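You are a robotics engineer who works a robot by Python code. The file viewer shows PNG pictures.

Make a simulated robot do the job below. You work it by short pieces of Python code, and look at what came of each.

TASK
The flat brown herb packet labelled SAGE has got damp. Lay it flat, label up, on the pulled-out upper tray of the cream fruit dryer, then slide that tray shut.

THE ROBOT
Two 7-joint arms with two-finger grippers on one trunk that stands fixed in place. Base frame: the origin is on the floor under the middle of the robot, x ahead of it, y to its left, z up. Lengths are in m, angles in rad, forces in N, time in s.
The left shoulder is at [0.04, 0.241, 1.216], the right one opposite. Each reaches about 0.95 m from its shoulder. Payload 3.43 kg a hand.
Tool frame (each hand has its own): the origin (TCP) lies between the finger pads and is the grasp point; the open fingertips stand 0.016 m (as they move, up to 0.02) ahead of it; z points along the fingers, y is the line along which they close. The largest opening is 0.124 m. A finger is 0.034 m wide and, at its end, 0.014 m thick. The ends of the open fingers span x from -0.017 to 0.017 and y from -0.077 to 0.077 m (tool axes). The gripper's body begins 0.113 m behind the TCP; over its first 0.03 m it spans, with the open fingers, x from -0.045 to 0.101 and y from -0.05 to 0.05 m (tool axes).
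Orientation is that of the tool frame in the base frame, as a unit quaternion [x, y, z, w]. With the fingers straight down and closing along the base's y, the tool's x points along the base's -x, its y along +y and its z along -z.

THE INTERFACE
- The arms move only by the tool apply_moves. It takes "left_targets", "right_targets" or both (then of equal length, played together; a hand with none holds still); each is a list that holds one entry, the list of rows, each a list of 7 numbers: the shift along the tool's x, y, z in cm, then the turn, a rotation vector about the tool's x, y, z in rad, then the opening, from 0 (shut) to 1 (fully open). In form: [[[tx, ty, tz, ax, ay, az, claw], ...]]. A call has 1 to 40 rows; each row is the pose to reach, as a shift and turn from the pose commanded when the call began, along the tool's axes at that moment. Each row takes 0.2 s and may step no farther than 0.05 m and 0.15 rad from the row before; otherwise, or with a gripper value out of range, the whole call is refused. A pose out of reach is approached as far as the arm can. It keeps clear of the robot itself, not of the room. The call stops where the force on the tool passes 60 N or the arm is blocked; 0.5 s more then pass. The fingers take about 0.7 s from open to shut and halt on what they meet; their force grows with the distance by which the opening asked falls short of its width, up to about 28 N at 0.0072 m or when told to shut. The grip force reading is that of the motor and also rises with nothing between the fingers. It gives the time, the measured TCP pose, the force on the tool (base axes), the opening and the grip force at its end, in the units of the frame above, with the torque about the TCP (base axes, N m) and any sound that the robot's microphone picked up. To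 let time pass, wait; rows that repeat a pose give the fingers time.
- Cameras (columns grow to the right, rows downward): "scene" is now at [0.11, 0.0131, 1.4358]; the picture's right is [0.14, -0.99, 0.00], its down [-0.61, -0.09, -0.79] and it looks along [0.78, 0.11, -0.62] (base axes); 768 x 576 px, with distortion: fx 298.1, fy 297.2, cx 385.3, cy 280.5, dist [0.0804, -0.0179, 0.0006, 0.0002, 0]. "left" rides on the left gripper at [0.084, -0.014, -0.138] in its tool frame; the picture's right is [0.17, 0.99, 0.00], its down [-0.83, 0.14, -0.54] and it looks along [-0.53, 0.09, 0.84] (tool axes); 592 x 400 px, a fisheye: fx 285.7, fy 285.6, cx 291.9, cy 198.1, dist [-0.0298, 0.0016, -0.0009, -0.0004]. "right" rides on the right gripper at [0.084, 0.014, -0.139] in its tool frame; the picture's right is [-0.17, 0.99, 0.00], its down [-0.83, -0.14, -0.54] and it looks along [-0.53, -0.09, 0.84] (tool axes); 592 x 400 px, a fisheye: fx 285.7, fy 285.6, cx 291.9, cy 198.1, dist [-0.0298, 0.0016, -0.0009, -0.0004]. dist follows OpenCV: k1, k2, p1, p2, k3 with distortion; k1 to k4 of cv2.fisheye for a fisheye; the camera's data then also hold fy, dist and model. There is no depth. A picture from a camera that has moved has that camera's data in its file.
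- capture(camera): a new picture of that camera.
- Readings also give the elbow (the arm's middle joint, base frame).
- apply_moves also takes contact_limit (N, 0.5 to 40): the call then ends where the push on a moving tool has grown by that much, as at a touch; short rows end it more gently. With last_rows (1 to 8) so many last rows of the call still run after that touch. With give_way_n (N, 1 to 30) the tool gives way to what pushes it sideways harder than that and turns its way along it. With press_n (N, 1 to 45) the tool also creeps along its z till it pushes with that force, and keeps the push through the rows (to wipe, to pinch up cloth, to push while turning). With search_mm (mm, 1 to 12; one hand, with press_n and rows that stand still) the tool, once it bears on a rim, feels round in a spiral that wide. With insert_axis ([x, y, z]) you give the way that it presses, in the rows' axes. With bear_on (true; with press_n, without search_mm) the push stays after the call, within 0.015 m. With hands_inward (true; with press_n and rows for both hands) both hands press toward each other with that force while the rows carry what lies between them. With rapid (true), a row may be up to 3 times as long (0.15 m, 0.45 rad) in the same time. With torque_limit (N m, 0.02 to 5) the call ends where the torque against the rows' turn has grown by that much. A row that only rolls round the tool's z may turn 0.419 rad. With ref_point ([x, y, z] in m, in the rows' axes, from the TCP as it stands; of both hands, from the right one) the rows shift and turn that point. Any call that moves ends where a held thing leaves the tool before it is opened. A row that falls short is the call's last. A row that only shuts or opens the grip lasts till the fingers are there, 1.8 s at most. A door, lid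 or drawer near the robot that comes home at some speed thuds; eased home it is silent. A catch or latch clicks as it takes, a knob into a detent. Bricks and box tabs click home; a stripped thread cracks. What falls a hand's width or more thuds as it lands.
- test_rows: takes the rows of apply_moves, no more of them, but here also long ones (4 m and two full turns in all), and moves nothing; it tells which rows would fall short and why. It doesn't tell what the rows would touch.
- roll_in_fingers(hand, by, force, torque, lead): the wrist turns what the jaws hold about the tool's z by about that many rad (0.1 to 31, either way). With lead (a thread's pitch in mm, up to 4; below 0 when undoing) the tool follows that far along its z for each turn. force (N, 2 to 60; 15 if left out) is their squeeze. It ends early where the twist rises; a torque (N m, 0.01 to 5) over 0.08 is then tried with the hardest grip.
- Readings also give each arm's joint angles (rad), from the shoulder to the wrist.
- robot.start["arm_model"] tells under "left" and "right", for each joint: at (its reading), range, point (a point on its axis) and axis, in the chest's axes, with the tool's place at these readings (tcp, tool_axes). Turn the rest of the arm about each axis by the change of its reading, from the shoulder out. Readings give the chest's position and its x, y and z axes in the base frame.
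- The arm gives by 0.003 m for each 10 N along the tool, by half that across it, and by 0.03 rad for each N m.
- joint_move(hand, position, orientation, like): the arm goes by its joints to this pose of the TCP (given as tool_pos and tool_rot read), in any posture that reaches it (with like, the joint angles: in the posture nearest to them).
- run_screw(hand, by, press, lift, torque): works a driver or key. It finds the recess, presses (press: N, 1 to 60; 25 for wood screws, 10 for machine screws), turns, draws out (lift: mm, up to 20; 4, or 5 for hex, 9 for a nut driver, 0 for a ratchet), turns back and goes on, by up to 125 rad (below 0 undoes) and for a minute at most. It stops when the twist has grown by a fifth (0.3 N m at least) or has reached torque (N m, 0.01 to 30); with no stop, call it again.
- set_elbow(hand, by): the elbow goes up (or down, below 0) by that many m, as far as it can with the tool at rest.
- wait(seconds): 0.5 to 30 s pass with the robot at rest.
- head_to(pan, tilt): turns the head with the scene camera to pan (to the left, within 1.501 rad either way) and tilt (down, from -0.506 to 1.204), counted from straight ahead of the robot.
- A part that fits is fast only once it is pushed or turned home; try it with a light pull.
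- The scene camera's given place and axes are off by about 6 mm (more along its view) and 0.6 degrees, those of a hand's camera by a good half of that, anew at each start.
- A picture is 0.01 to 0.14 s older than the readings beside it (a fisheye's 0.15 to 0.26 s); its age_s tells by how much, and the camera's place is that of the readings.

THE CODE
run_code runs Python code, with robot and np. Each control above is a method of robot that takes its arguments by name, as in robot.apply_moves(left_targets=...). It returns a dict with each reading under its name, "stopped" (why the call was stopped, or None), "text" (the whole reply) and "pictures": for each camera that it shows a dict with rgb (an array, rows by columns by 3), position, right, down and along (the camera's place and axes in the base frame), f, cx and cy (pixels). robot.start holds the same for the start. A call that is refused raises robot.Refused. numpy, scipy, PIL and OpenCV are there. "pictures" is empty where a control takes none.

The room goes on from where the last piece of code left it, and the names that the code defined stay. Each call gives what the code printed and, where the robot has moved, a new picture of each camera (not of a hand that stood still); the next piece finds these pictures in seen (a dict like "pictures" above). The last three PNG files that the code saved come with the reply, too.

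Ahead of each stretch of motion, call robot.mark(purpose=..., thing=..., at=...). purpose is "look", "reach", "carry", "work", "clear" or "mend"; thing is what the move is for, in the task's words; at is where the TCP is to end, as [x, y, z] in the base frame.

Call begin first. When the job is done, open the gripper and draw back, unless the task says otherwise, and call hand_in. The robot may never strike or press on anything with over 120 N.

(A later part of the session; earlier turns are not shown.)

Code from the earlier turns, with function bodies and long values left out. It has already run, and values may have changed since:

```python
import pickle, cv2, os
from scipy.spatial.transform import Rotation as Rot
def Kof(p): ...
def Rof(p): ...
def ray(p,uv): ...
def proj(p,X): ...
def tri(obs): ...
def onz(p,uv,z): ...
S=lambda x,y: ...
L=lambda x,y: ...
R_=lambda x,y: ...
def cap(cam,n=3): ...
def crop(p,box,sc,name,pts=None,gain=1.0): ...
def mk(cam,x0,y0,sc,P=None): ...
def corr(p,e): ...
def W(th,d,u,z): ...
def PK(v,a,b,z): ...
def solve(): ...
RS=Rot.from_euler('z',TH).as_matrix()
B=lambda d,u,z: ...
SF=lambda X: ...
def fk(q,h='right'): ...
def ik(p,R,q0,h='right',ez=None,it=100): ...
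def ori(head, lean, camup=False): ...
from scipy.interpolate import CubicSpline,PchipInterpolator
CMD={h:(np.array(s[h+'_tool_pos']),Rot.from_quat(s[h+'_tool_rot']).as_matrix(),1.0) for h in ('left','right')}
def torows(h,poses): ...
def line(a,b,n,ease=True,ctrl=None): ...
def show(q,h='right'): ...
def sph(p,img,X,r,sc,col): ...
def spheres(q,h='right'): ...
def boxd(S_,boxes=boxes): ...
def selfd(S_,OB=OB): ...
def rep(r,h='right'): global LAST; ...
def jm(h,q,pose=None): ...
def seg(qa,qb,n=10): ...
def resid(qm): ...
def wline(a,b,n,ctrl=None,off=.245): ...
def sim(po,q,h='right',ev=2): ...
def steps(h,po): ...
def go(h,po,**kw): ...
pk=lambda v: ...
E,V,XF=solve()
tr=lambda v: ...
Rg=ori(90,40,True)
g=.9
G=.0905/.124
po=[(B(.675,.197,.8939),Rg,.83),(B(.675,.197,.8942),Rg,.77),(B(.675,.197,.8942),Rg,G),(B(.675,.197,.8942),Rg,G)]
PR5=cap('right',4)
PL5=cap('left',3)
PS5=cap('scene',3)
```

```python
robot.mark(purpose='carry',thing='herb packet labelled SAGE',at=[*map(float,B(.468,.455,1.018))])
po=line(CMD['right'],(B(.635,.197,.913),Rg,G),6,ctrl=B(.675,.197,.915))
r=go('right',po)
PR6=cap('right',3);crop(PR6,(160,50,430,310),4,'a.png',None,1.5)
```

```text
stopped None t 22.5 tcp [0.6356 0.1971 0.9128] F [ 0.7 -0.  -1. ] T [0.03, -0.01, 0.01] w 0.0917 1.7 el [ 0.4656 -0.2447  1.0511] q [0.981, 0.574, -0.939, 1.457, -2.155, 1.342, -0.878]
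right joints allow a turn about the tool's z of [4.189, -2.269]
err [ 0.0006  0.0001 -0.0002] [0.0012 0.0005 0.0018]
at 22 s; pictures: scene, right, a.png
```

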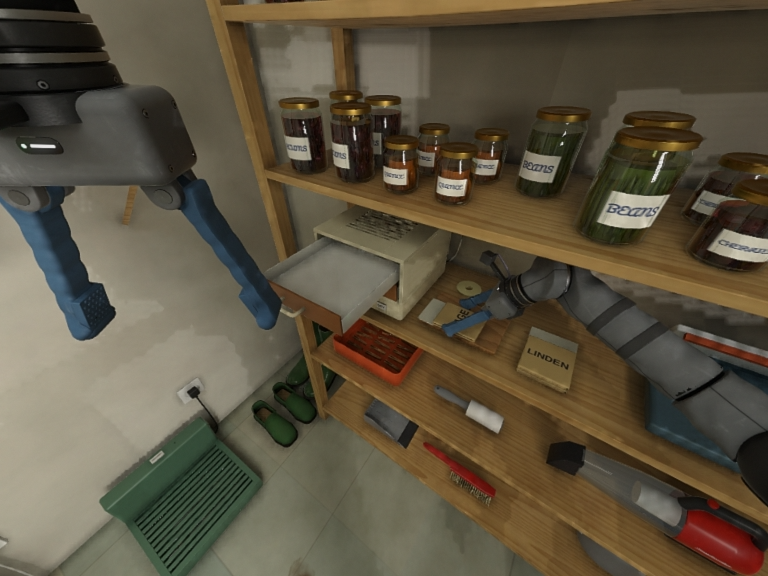

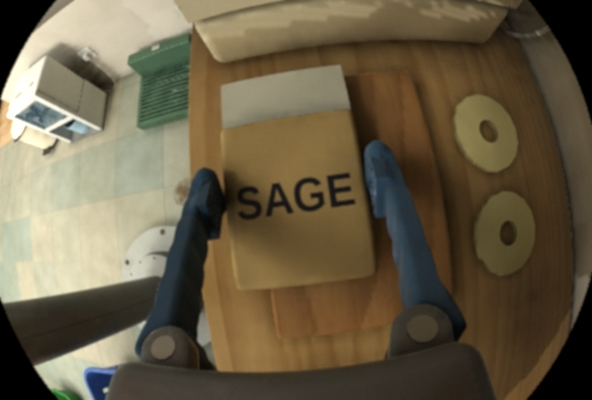

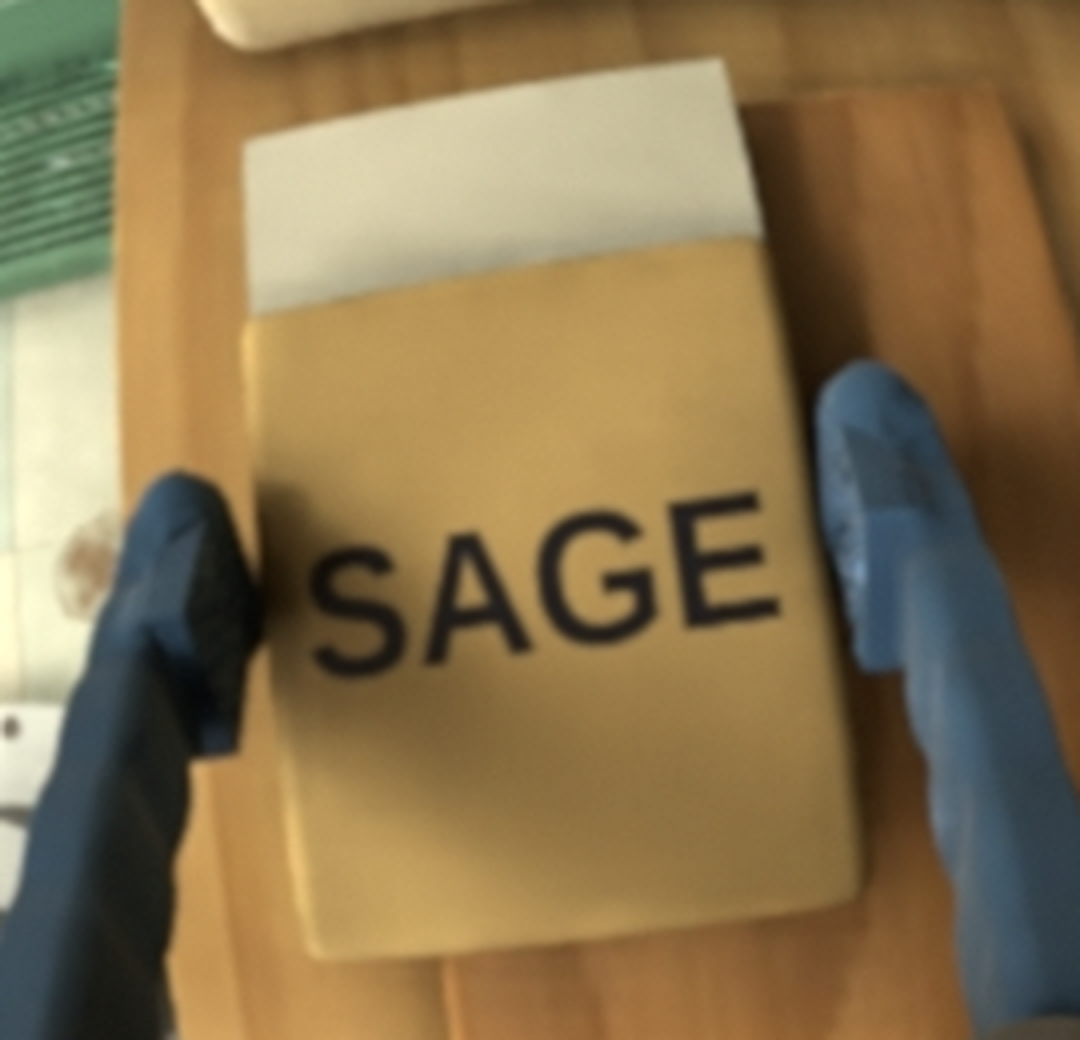

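```python
G=.0855/.124
po=[(p,R,G) for p,R,g in line(CMD['right'],(B(.595,.197,.914),Rg,G),4)]
r=go('right',po)
PR7=cap('right',3);crop(PR7,(160,50,430,310),4,'a.png',None,1.5)
def spl(pts,n):
    pts=np.array(pts);t=np.r_[0,np.cumsum(np.linalg.norm(np.diff(pts,axis=0),axis=1))];t/=t[-1]
    f=PchipInterpolator(t,pts);u=np.arange(1,n+1)/n;return f(np.minimum(1,.4*u+.6*(3*u*u-2*u**3)))
path=spl([(.595,.197,.914),(.53,.197,.918),(.482,.2,.955),(.466,.212,1.02),(.465,.25,1.07),(.465,.32,1.083),(.467,.41,1.08),(.468,.455,1.058)],28)
po=[(B(*p),Rg,G) for p in path];print(steps('right',po));sim(po,np.array(LAST['right_joint angles']))
print(robot.test_rows(right_targets=[torows('right',po)])['text'])
```

```text
stopped None t 24.2 tcp [0.5954 0.1973 0.9143] F [0.2 0.8 0. ] T [-0.02, -0.01, 0.02] w 0.0849 0.0 el [ 0.4599 -0.2579  1.0429] q [0.937, 0.613, -0.948, 1.621, -2.217, 1.333, -0.742]
right joints allow a turn about the tool's z of [4.189, -2.443]
err [0.0004 0.0003 0.0003] [-0.0021 -0.0033 -0.0025]
(np.float64(0.023969982325206883), 1.5267233552256126e-16)
0.000 0.015 [ 0.92  0.63 -0.95  1.69 -2.24  1.34 -0.69] tcp [0.576 0.197 0.914] cam [0.576 0.191 1.079] wr [0.576 0.039 1.102] el [ 0.456 -0.266  1.041]
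0.000 0.013 [ 0.9   0.64 -0.96  1.78 -2.29  1.34 -0.62] tcp [0.551 0.197 0.916] cam [0.551 0.191 1.08 ] wr [0.551 0.039 1.104] el [ 0.452 -0.273  1.036]
0.000 0.013 [ 0.88  0.65 -0.97  1.87 -2.34  1.36 -0.53] tcp [0.523 0.197 0.92 ] cam [0.523 0.191 1.084] wr [0.523 0.04  1.108] el [ 0.449 -0.278  1.033]
0.000 0.012 [ 0.9   0.65 -0.97  1.98 -2.39  1.41 -0.44] tcp [0.491 0.199 0.942] cam [0.491 0.193 1.107] wr [0.491 0.041 1.13 ] el [ 0.452 -0.278  1.038]
0.000 0.013 [ 0.95  0.64 -0.97  2.04 -2.4   1.48 -0.38] tcp [0.474 0.203 0.975] cam [0.474 0.196 1.14 ] wr [0.474 0.045 1.163] el [ 0.461 -0.27   1.051]
0.000 0.019 [ 1.04  0.61 -0.96  2.06 -2.39  1.56 -0.35] tcp [0.466 0.211 1.017] cam [0.466 0.205 1.182] wr [0.466 0.054 1.205] el [ 0.474 -0.253  1.072]
0.000 0.018 [ 1.14  0.54 -0.96  2.01 -2.37  1.63 -0.33] tcp [0.465 0.233 1.057] cam [0.465 0.227 1.221] wr [0.465 0.076 1.245] el [ 0.486 -0.223  1.096]
0.000 0.014 [ 1.21  0.45 -0.98  1.92 -2.38  1.65 -0.33] tcp [0.465 0.268 1.076] cam [0.465 0.262 1.24 ] wr [0.465 0.11  1.264] el [ 0.491 -0.186  1.11 ]
0.000 0.013 [ 1.25  0.34 -1.01  1.8  -2.41  1.64 -0.33] tcp [0.465 0.311 1.083] cam [0.465 0.305 1.247] wr [0.465 0.154 1.271] el [ 0.489 -0.144  1.12 ]
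0.000 0.016 [ 1.28  0.24 -1.04  1.67 -2.42  1.62 -0.34] tcp [0.465 0.351 1.083] cam [0.465 0.345 1.247] wr [0.465 0.194 1.27 ] el [ 0.483 -0.107  1.126]
0.000 0.015 [ 1.3   0.15 -1.05  1.55 -2.43  1.59 -0.36] tcp [0.466 0.388 1.081] cam [0.466 0.381 1.246] wr [0.466 0.23  1.269] el [ 0.474 -0.075  1.132]
0.000 0.014 [ 1.31  0.07 -1.06  1.44 -2.44  1.56 -0.38] tcp [0.467 0.417 1.079] cam [0.467 0.411 1.243] wr [0.467 0.26  1.267] el [ 0.464 -0.048  1.137]
0.000 0.005 [ 1.31  0.02 -1.07  1.35 -2.44  1.52 -0.4 ] tcp [0.468 0.44  1.068] cam [0.468 0.434 1.233] wr [0.468 0.282 1.256] el [ 0.454 -0.029  1.136]
0.000 -0.005 [ 1.31 -0.02 -1.07  1.28 -2.45  1.49 -0.41] tcp [0.468 0.455 1.058] cam [0.468 0.449 1.223] wr [0.468 0.297 1.246] el [ 0.446 -0.017  1.134]
every row is in reach
at 24 s; pictures: scene, right, a.png
```

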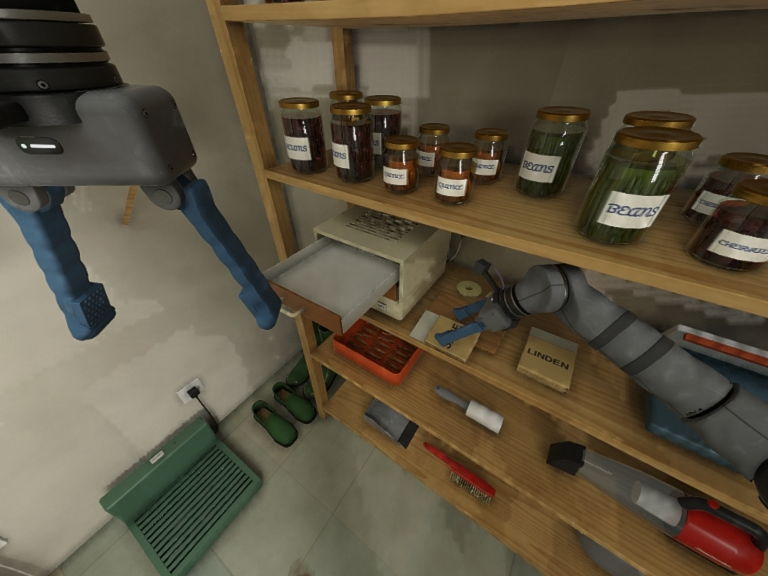

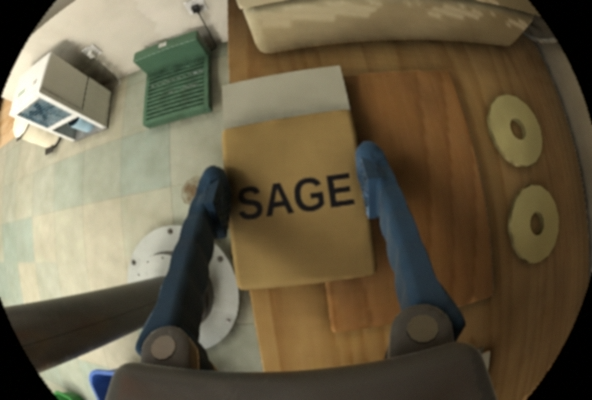

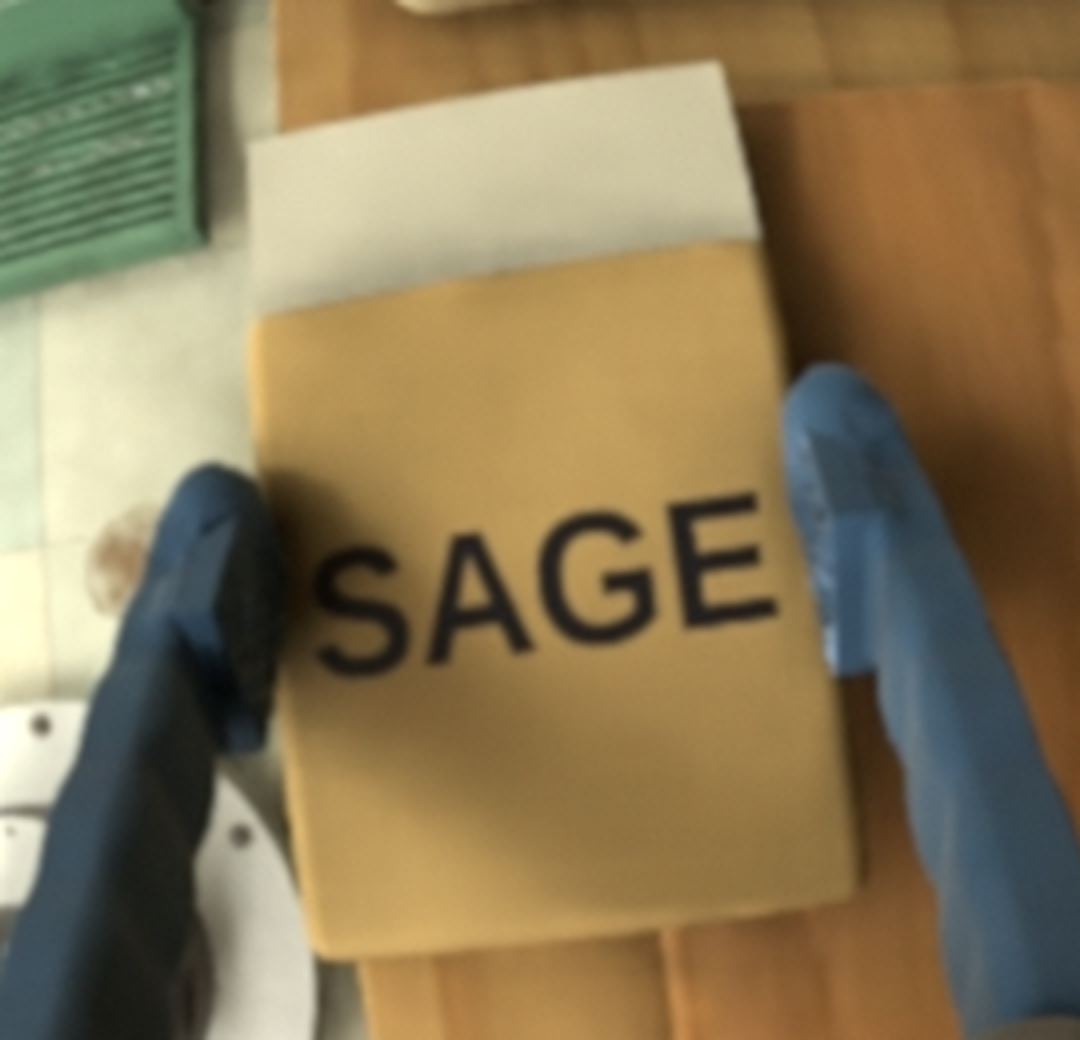

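```python
r=robot.wait(seconds=1.5);rep(r)
PR8=cap('right',3);crop(PR8,(160,50,430,310),4,'a.png',None,1.5)
def shift(a,b,box=(235,165,360,225)):
    f=lambda p:cv2.cvtColor(p['rgb'][box[1]:box[3],box[0]:box[2]],cv2.COLOR_RGB2GRAY).astype(np.float32)
    return cv2.findTransformECC(f(a),f(b),np.eye(2,3,dtype=np.float32),cv2.MOTION_AFFINE)[1]
print(shift(PR5,PR6),shift(PR6,PR7),shift(PR7,PR8),sep='\n')
crop(cap('scene'),(395,260,525,370),9,'b.png',None,1.6)
crop(cap('left'),(60,140,160,240),10,'c.png',None,1.4)
```

```text
stopped None t 25.7 tcp [0.5955 0.1973 0.9144] F [ 1.1 -0.6 -0.4] T [-0.01, -0.03, -0.02] w 0.0849 0.1 el [ 0.4599 -0.2579  1.0429] q [0.937, 0.613, -0.949, 1.621, -2.217, 1.333, -0.742]
left_mean force [-0.08, -0.01, 0.0]
right_mean force [-0.07, -0.06, -0.08]
[[ 0.996   0.0013  0.0964]
 [ 0.0006  0.9995 -0.0244]]
[[ 0.9737 -0.0261  2.7162]
 [ 0.0078  1.0012 -0.6149]]
[[ 0.9041 -0.0563  8.0203]
 [-0.0148  0.9216  7.243 ]]
at 26 s; pictures: scene, a.png, b.png, c.png
```

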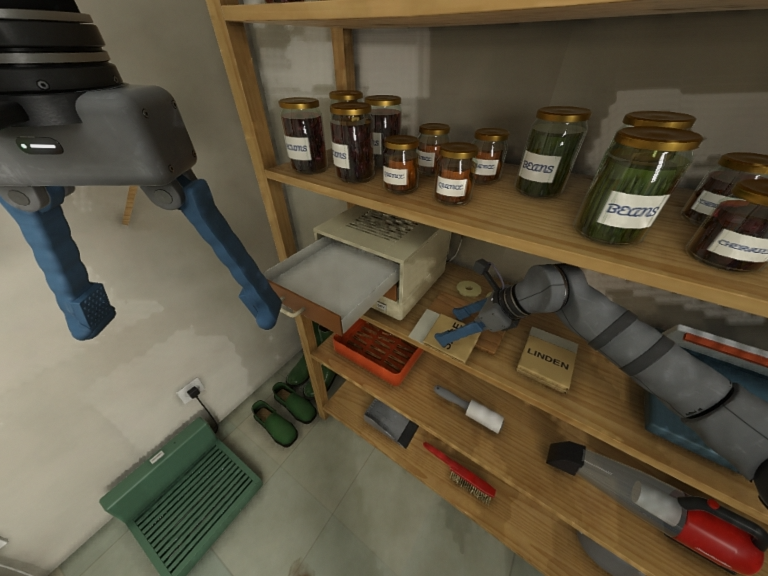

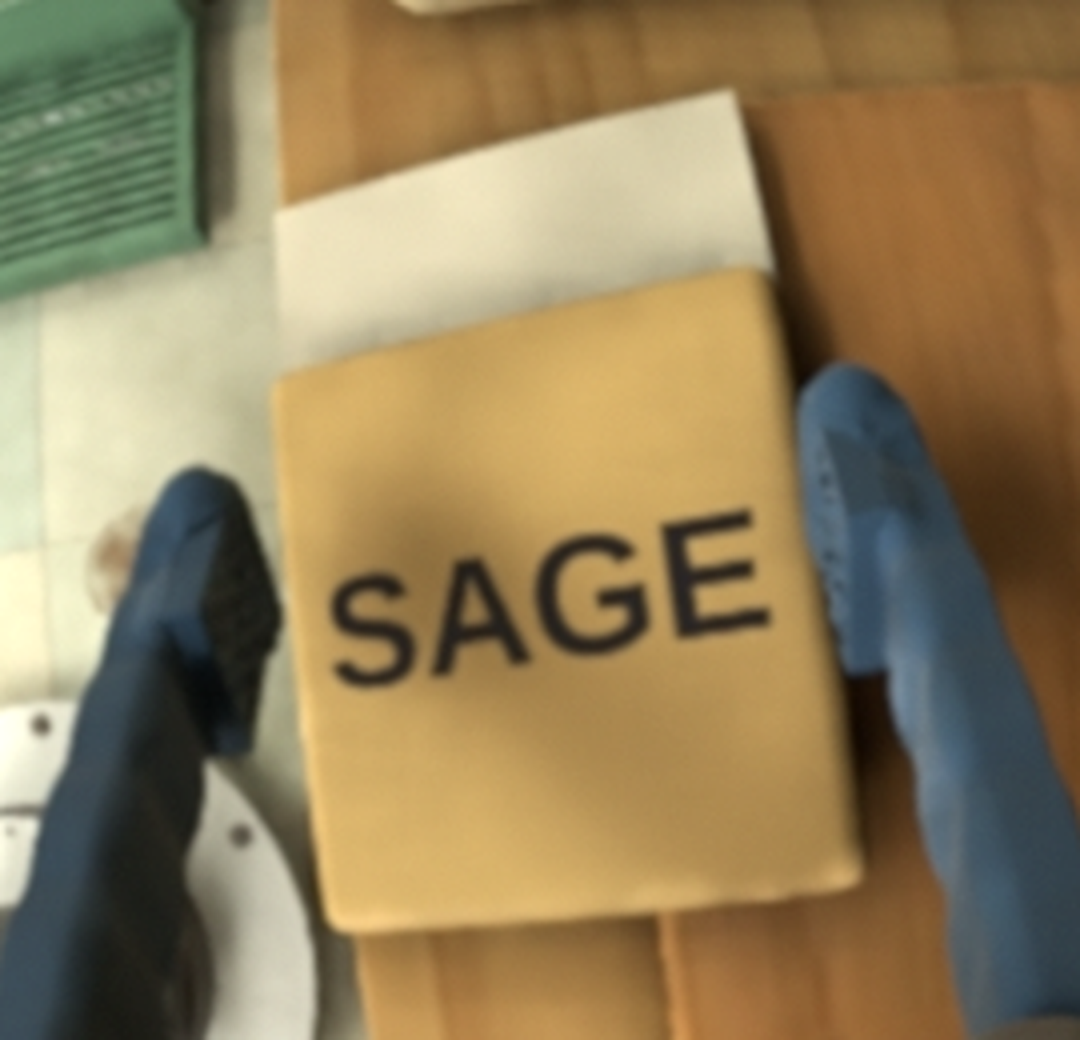

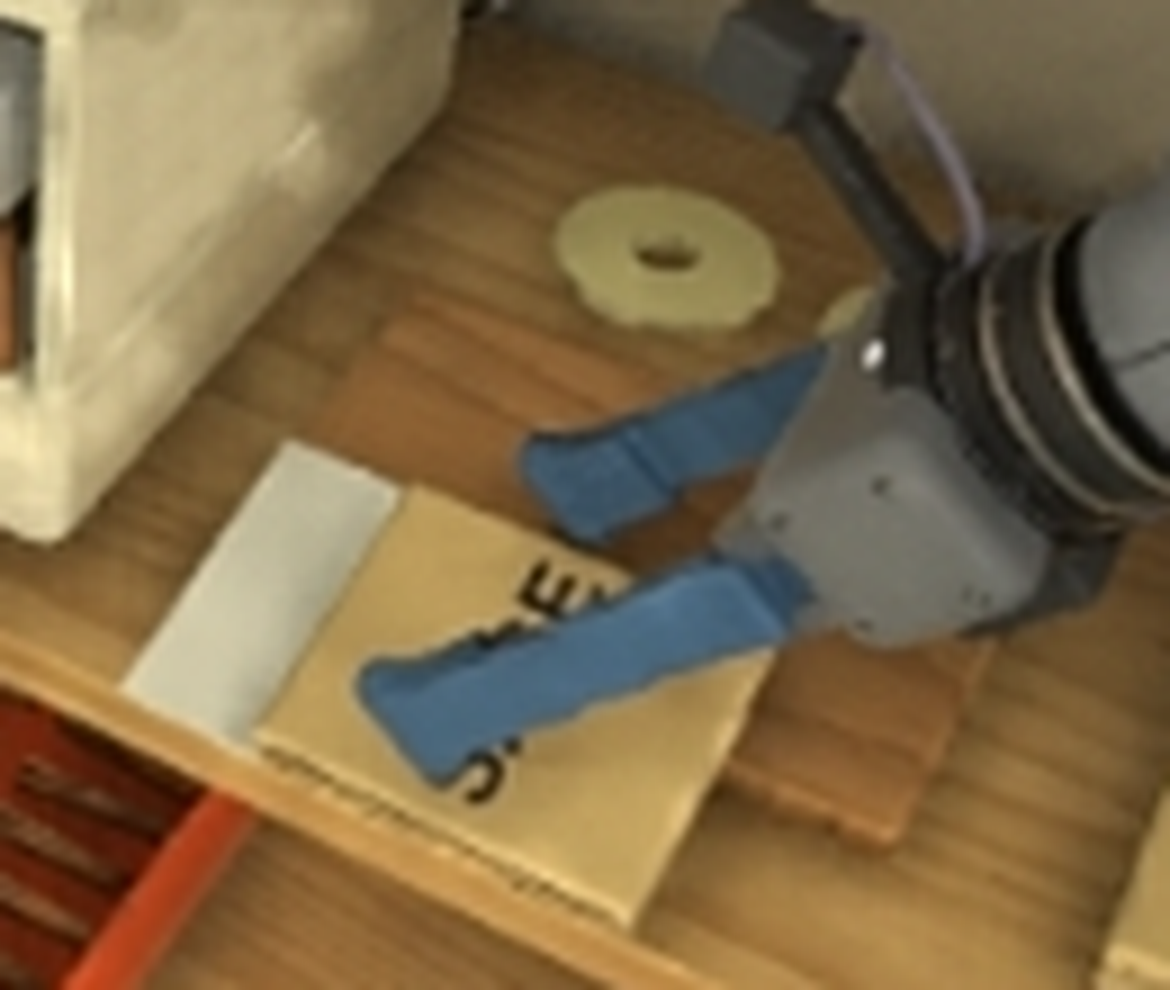

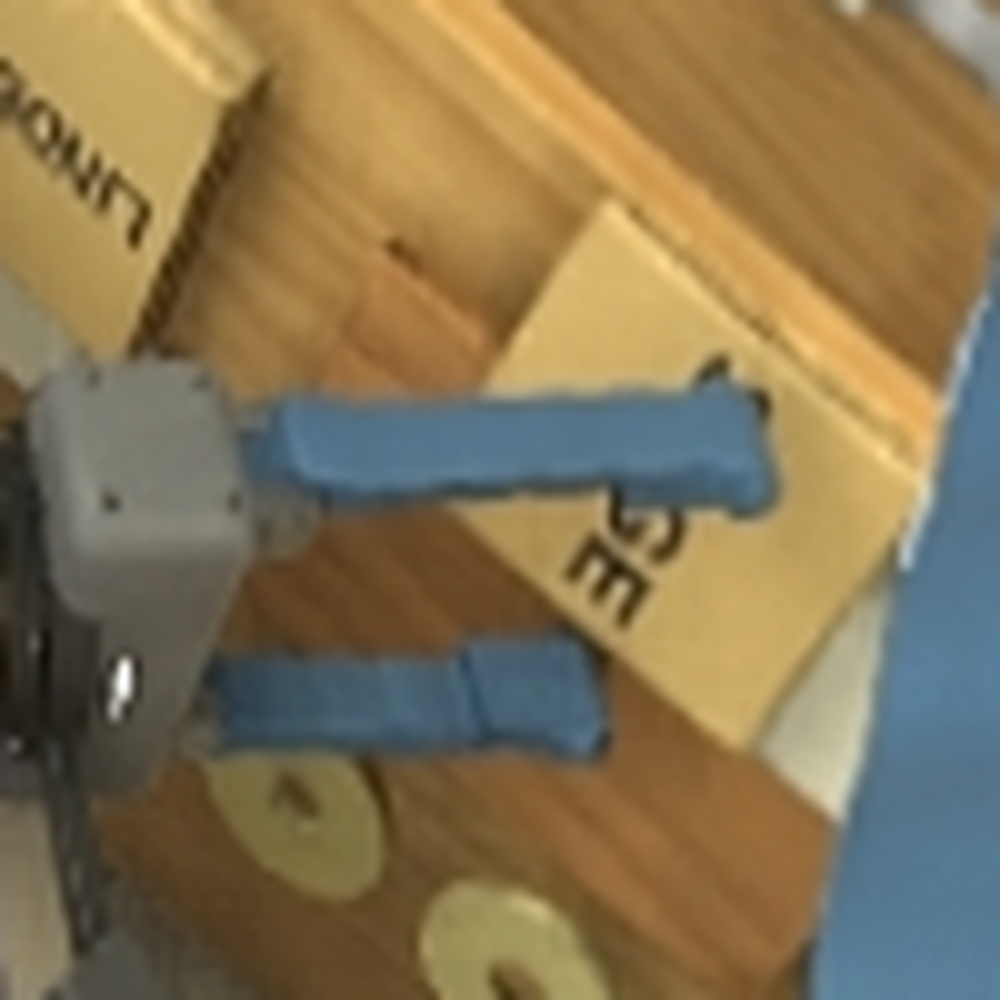

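```python
PS8=cap('scene');PL8=cap('left')
R8=mk('right',160,50,4,PR8);S8=mk('scene',395,260,9,PS8);L8=mk('left',60,140,10,PL8)
def T(*ob):
    X,e=tri([(corr(o[1],E[o[0]]),o[2]) for o in ob]);return SF(X),e
C8={}
for k,ob in dict(FR=[R8(328,935),S8(630,922),L8(610,200)],FL=[R8(272,380),S8(253,735),L8(922,482)],BL=[R8(770,263),S8(413,484),L8(738,754)],flB=[R8(735,88),S8(288,438),L8(842,826)],flF=[R8(275,212),S8(120,688)]).items():
    C8[k]=T(*ob)[0];print(k,*T(*ob))
print('BR',SF(onz(corr(PR8,E['right']),R8(866,884)[2],C8['BL'][2])))
print(np.linalg.norm(C8['FL']-C8['BL']),np.linalg.norm(C8['flF']-C8['flB']),np.linalg.norm(C8['FL']-C8['FR']))
for nm,p,sc,cs,z in (('5',PR5,5,[(385,1208),(302,400),(957,290),(1088,1120)],.882),('6',PR6,4,[(312,962),(243,318),(765,233),(867,895)],.9003),('7',PR7,4,[(317,962),(250,318),(760,238),(862,898)],.902)):
    m=mk('right',160,50,sc,p);c=np.array([SF(onz(corr(p,E['right']),m(*u)[2],z)) for u in cs]);print(nm,np.linalg.norm(c-np.roll(c,1,0),axis=1))
print('board',T(R8(660,1080),S8(895,848)) , SF(onz(corr(PS8,E['scene']),S8(895,848)[2],.871)))
print('shelf edge',[SF(onz(corr(PR8,E['right']),R8(*u)[2],.859)) for u in((273,20),(275,200),(355,945),(378,1070))])
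print(LAST['text'])
```

```text
FR [0.5434 0.1385 0.8715] [0.001, 0.0012, 0.0004]
FL [0.5444 0.243  0.8737] [0.0025, 0.0006, 0.0023]
BL [0.6393 0.2439 0.8903] [0.002, 0.0014, 0.0006]
flB [0.6386 0.2799 0.8896] [0.0036, 0.0024, 0.0043]
flF [0.5455 0.2855 0.8653] [0.0011, 0.0011]
BR [0.6386 0.1396 0.8903]
0.09634174102552932 0.09644947958763211 0.10450635647159567
5 [0.0885 0.1077 0.0891 0.1072]
6 [0.0871 0.1073 0.0887 0.1068]
7 [0.0854 0.107  0.0864 0.1063]
board (array([0.603 , 0.097 , 0.8673]), [0.0073, 0.0073]) [0.6042 0.0904 0.871 ]
shelf edge [array([0.5452, 0.3444, 0.859 ]), array([0.5438, 0.2933, 0.859 ]), array([0.5444, 0.1352, 0.859 ]), array([0.5451, 0.109 , 0.859 ])]
time: 25.7
left_tool_pos: [0.2683, 0.21, 1.2572]
left_tool_rot: [-0.105, 0.994, 0.001, 0.0]
left_force: [0.0, 0.0, -0.1]
left_mean force: [-0.08, -0.01, 0.0]
left_wrist_torque: [0.01, -0.02, -0.02]
left_width: 0.124
left_grip_force: 0.1
left_joint angles: [2.098, 0.892, -1.134, 2.22, -1.775, 2.574, -2.388]
left_elbow: [0.2507, 0.5075, 1.356]
right_tool_pos: [0.6228, -0.0752, 0.9144]
right_tool_rot: [0.794, 0.503, 0.289, -0.181]
right_force: [0.7, -1.0, -0.4]
right_mean force: [-0.07, -0.06, -0.08]
right_wrist_torque: [-0.01, -0.03, -0.02]
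right_width: 0.0849
right_grip_force: 0.1
right_joint angles: [0.937, 0.613, -0.949, 1.621, -2.217, 1.333, -0.742]
right_elbow: [0.3062, -0.4292, 1.0429]
chest position: [0.0009, -0.0001, 1.215]
chest axes: [[1.0, 0.0, 0.0], [0.0, 1.0, 0.0], [0.0, 0.0, 1.0]]
head pan, tilt: [0.145, 0.663]
at 26 s; pictures: none, as the robot has not moved
```

```python
Rt9=RS@Rot.from_euler('y',-9,degrees=True).as_matrix()@RS.T@Rg
print(SF(Rt9.T))
tg=(B(.5895,.197,.893),Rt9,.94)
robot.mark(purpose='mend',thing='herb packet labelled SAGE',at=[*map(float,tg[0])])
a=line(CMD['right'],(B(.590,.197,.912),Rt9,.94),5)
po=[(p,R,.94) for p,R,g in a+line(a[-1],tg,4)]
r=go('right',po,contact_limit=4)
PR9=cap('right',3);crop(PR9,(160,50,430,310),4,'a.png',None,1.5)
crop(cap('scene'),(395,260,525,370),9,'b.png',None,1.6)
```

```text
[[-0.1006  0.766   0.6349]
 [ 0.9877 -0.      0.1564]
 [ 0.1198  0.6428 -0.7566]]
stopped None t 28.1 tcp [0.5895 0.1961 0.8936] F [0.  0.2 0.4] T [0.01, 0.02, 0.0] w 0.1159 0.1 el [ 0.4478 -0.2757  1.0314] q [0.878, 0.635, -0.983, 1.721, -2.377, 1.23, -0.665]
right joints allow a turn about the tool's z of [4.189, -3.142]
err [ 0.     -0.0009  0.0006] [ 0.0011 -0.0003 -0.0031]
at 28 s; pictures: scene, right, a.png, b.png
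```

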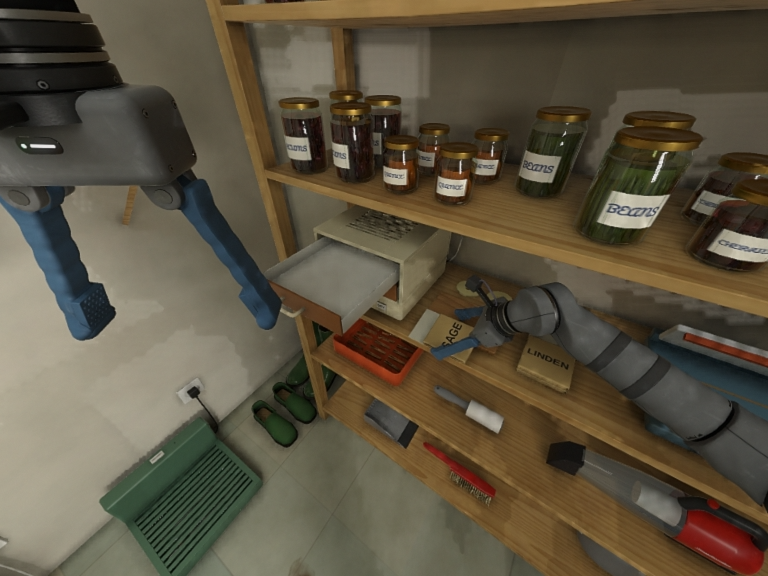

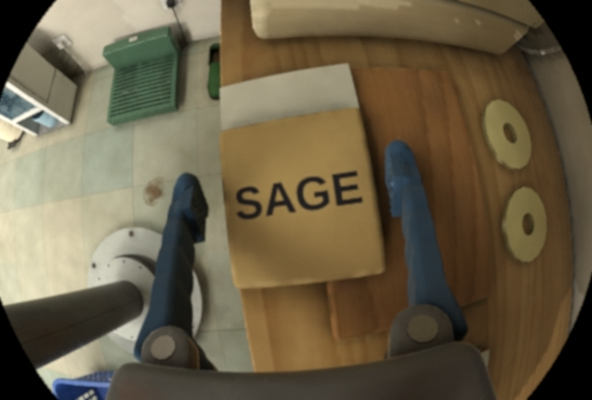

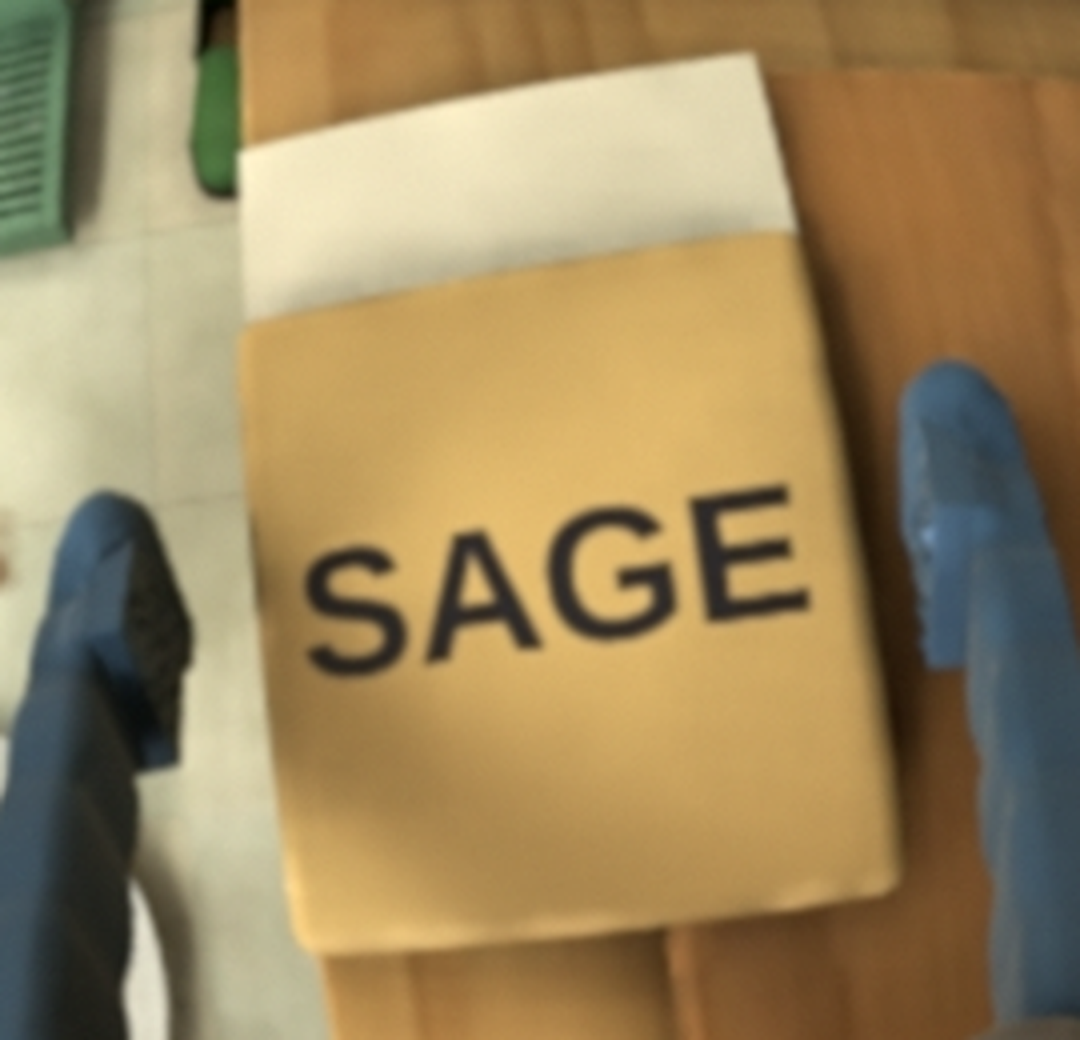

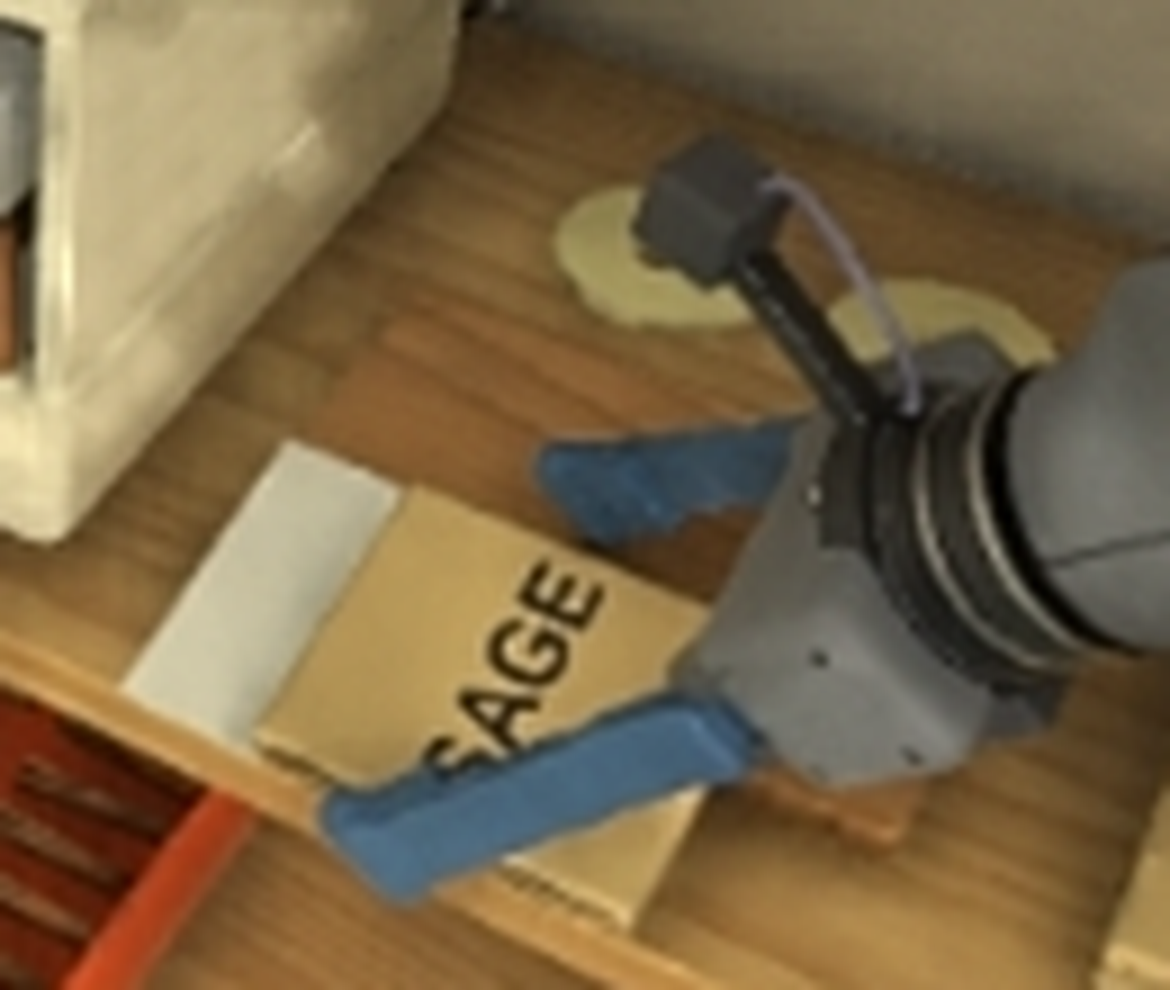

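```python
pg=B(.591,.1975,.8918);G=.088/.124
po=[(pg,Rt9,w/.124) for w in (.108,.101,.0975,.0944,.0912,.088)]
r=go('right',po)
PRa=cap('right',2)
r=robot.wait(seconds=1.);rep(r)
r=robot.wait(seconds=1.);rep(r)
PRb=cap('right',3);crop(PRa,(160,50,430,310),4,'a.png',None,1.5);crop(PRb,(160,50,430,310),4,'b.png',None,1.5)
crop(cap('scene'),(395,260,525,370),9,'c.png',None,1.6)
```

```text
stopped None t 30.7 tcp [0.5904 0.1959 0.8914] F [-0.3  0.4 -0.2] T [-0.02, 0.01, -0.01] w 0.0893 0.4 el [ 0.4486 -0.2755  1.0292] q [0.878, 0.634, -0.983, 1.716, -2.375, 1.227, -0.668]
left_mean force [0.12, 0.15, 0.21]
right_mean force [-0.16, 0.31, -0.04]
right joints allow a turn about the tool's z of [4.189, -3.142]
err [-0.0006 -0.0016 -0.0004] [ 0.0011 -0.0003 -0.0031]
stopped None t 31.7 tcp [0.5916 0.1962 0.8911] F [0.4 0.3 0.1] T [-0.01, -0.01, 0.03] w 0.089 3.6 el [ 0.4487 -0.2732  1.0298] q [0.878, 0.635, -0.983, 1.714, -2.374, 1.227, -0.672]
left_mean force [0.05, -0.19, -0.05]
right_mean force [-0.24, 0.03, 0.17]
stopped None t 32.7 tcp [0.5914 0.1973 0.8919] F [ 0.2 -0.5  0.2] T [0.02, 0.03, -0.01] w 0.0908 6.0 el [ 0.4465 -0.2708  1.0312] q [0.88, 0.634, -0.983, 1.71, -2.372, 1.227, -0.674]
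left_mean force [0.04, -0.24, -0.21]
right_mean force [-0.15, 0.04, 0.22]
at 33 s; pictures: scene, right, a.png, b.png, c.png
```

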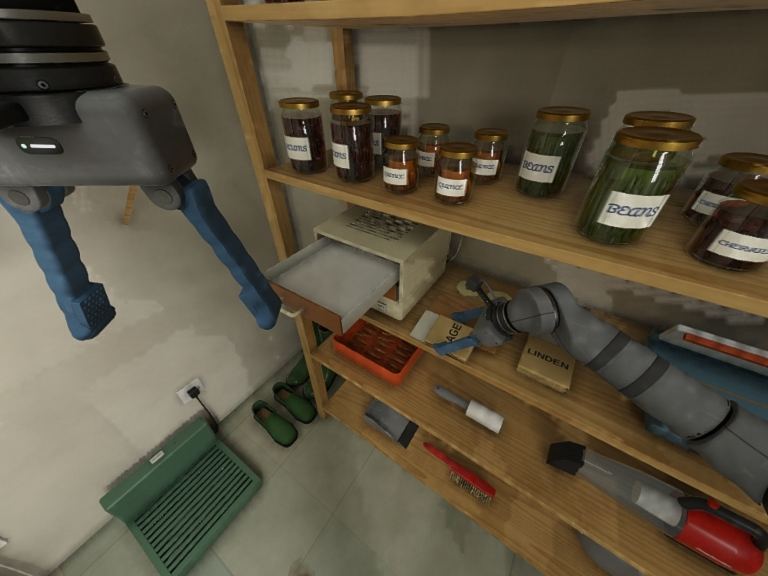

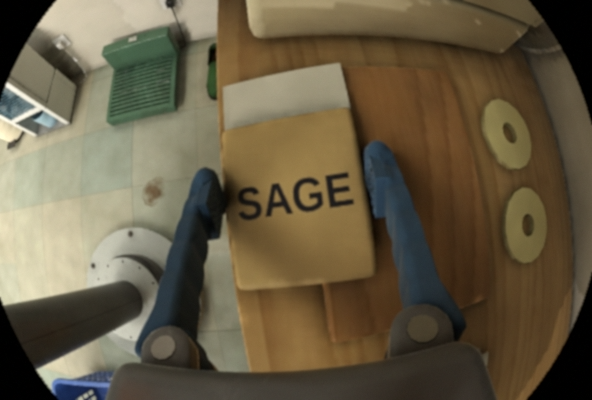

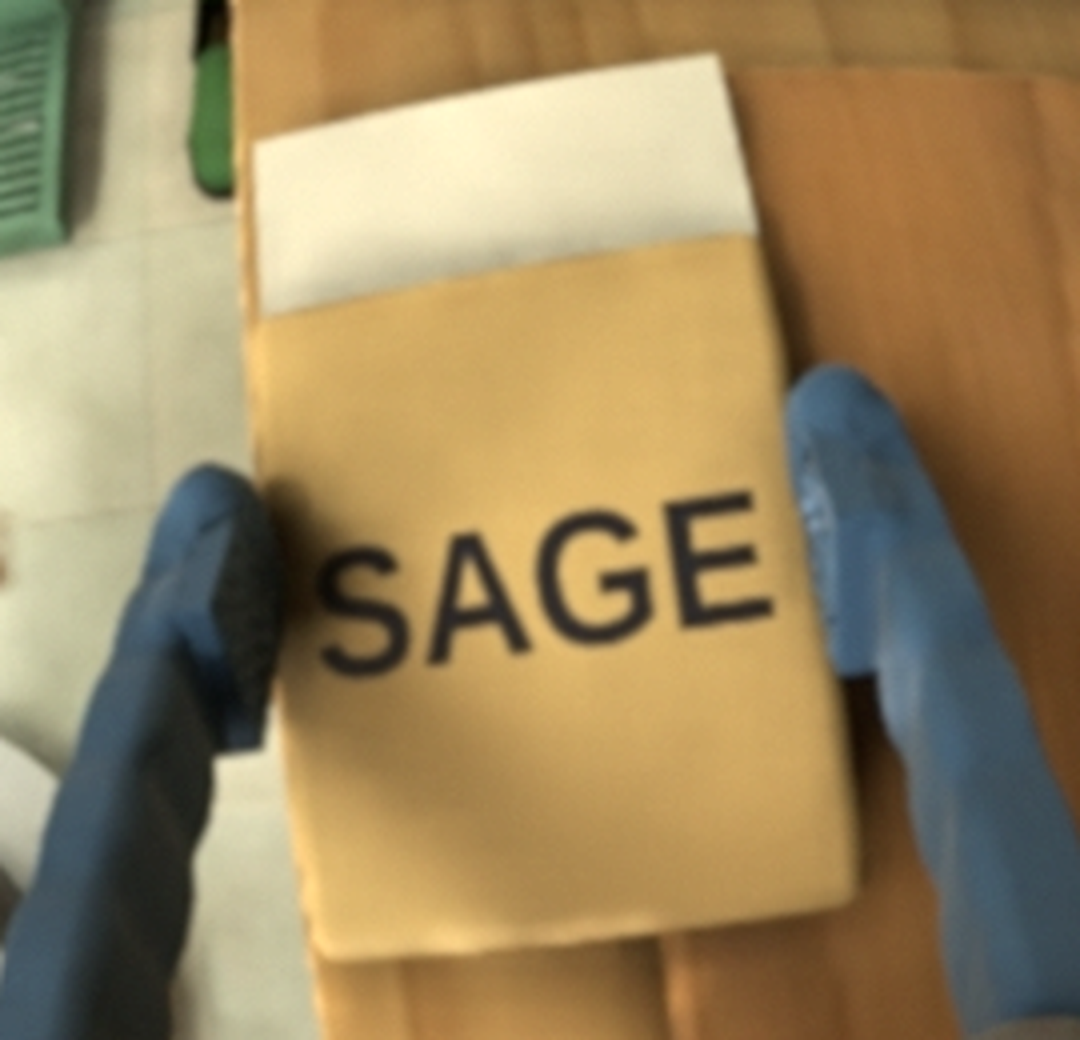

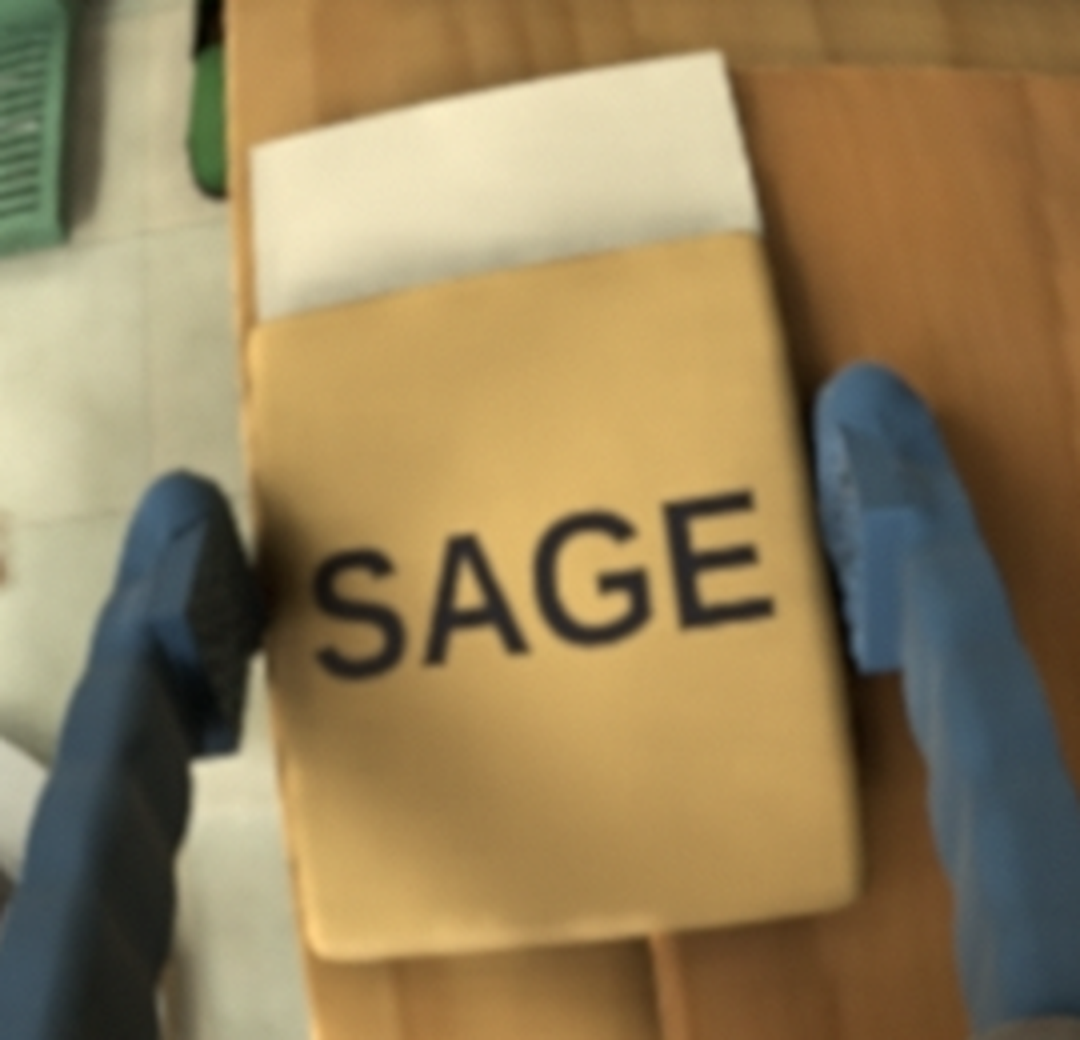

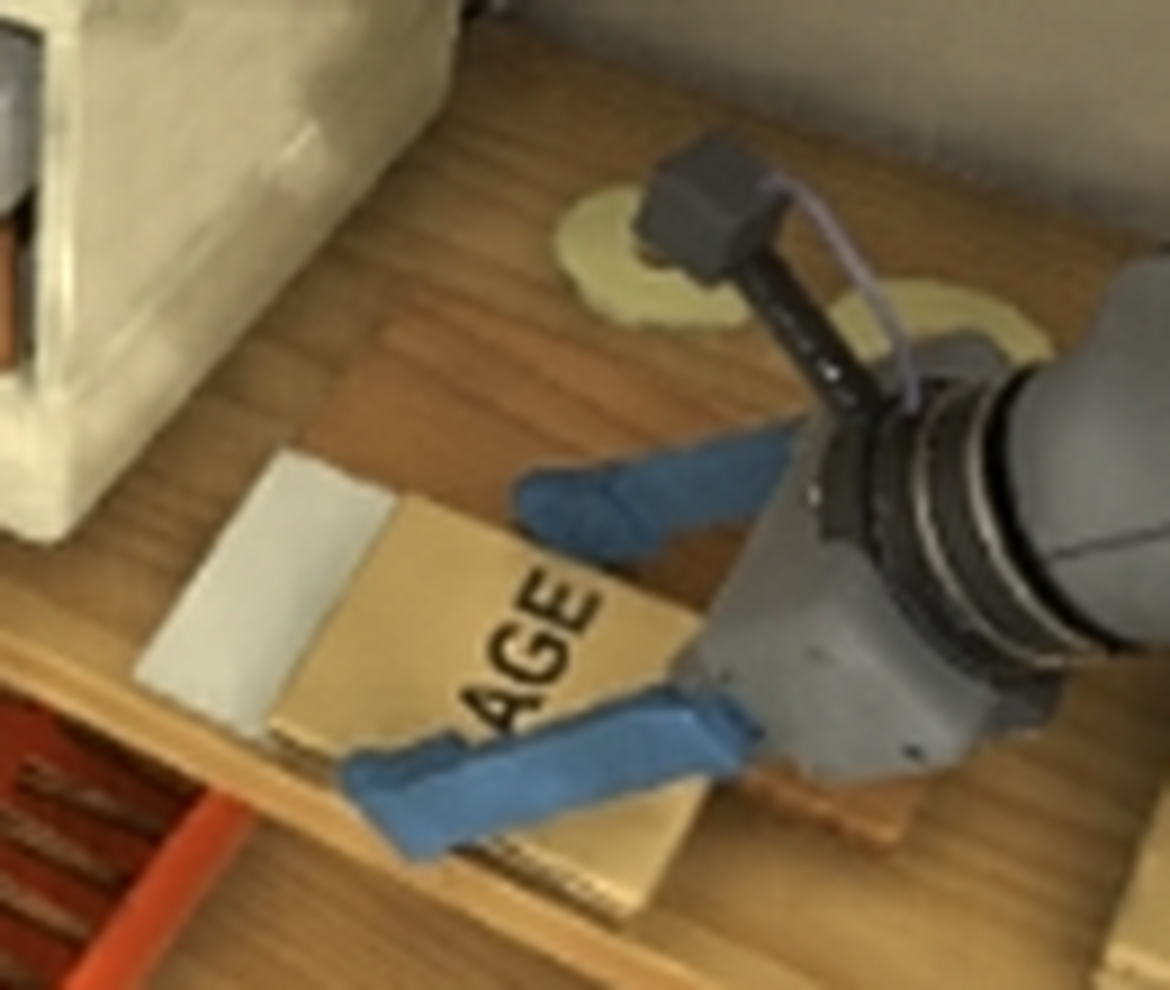

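```python
for i in range(7):
    r=robot.wait(seconds=.5);print(r['time'],r['right_width'],r['right_grip_force'])
```

```text
33.2 0.0892 2.8
33.7 0.0892 2.9
34.2 0.0892 2.6
34.8 0.0892 3.4
35.3 0.0892 3.2
35.8 0.0892 2.3
36.3 0.0892 2.8
at 36 s; pictures: scene
```

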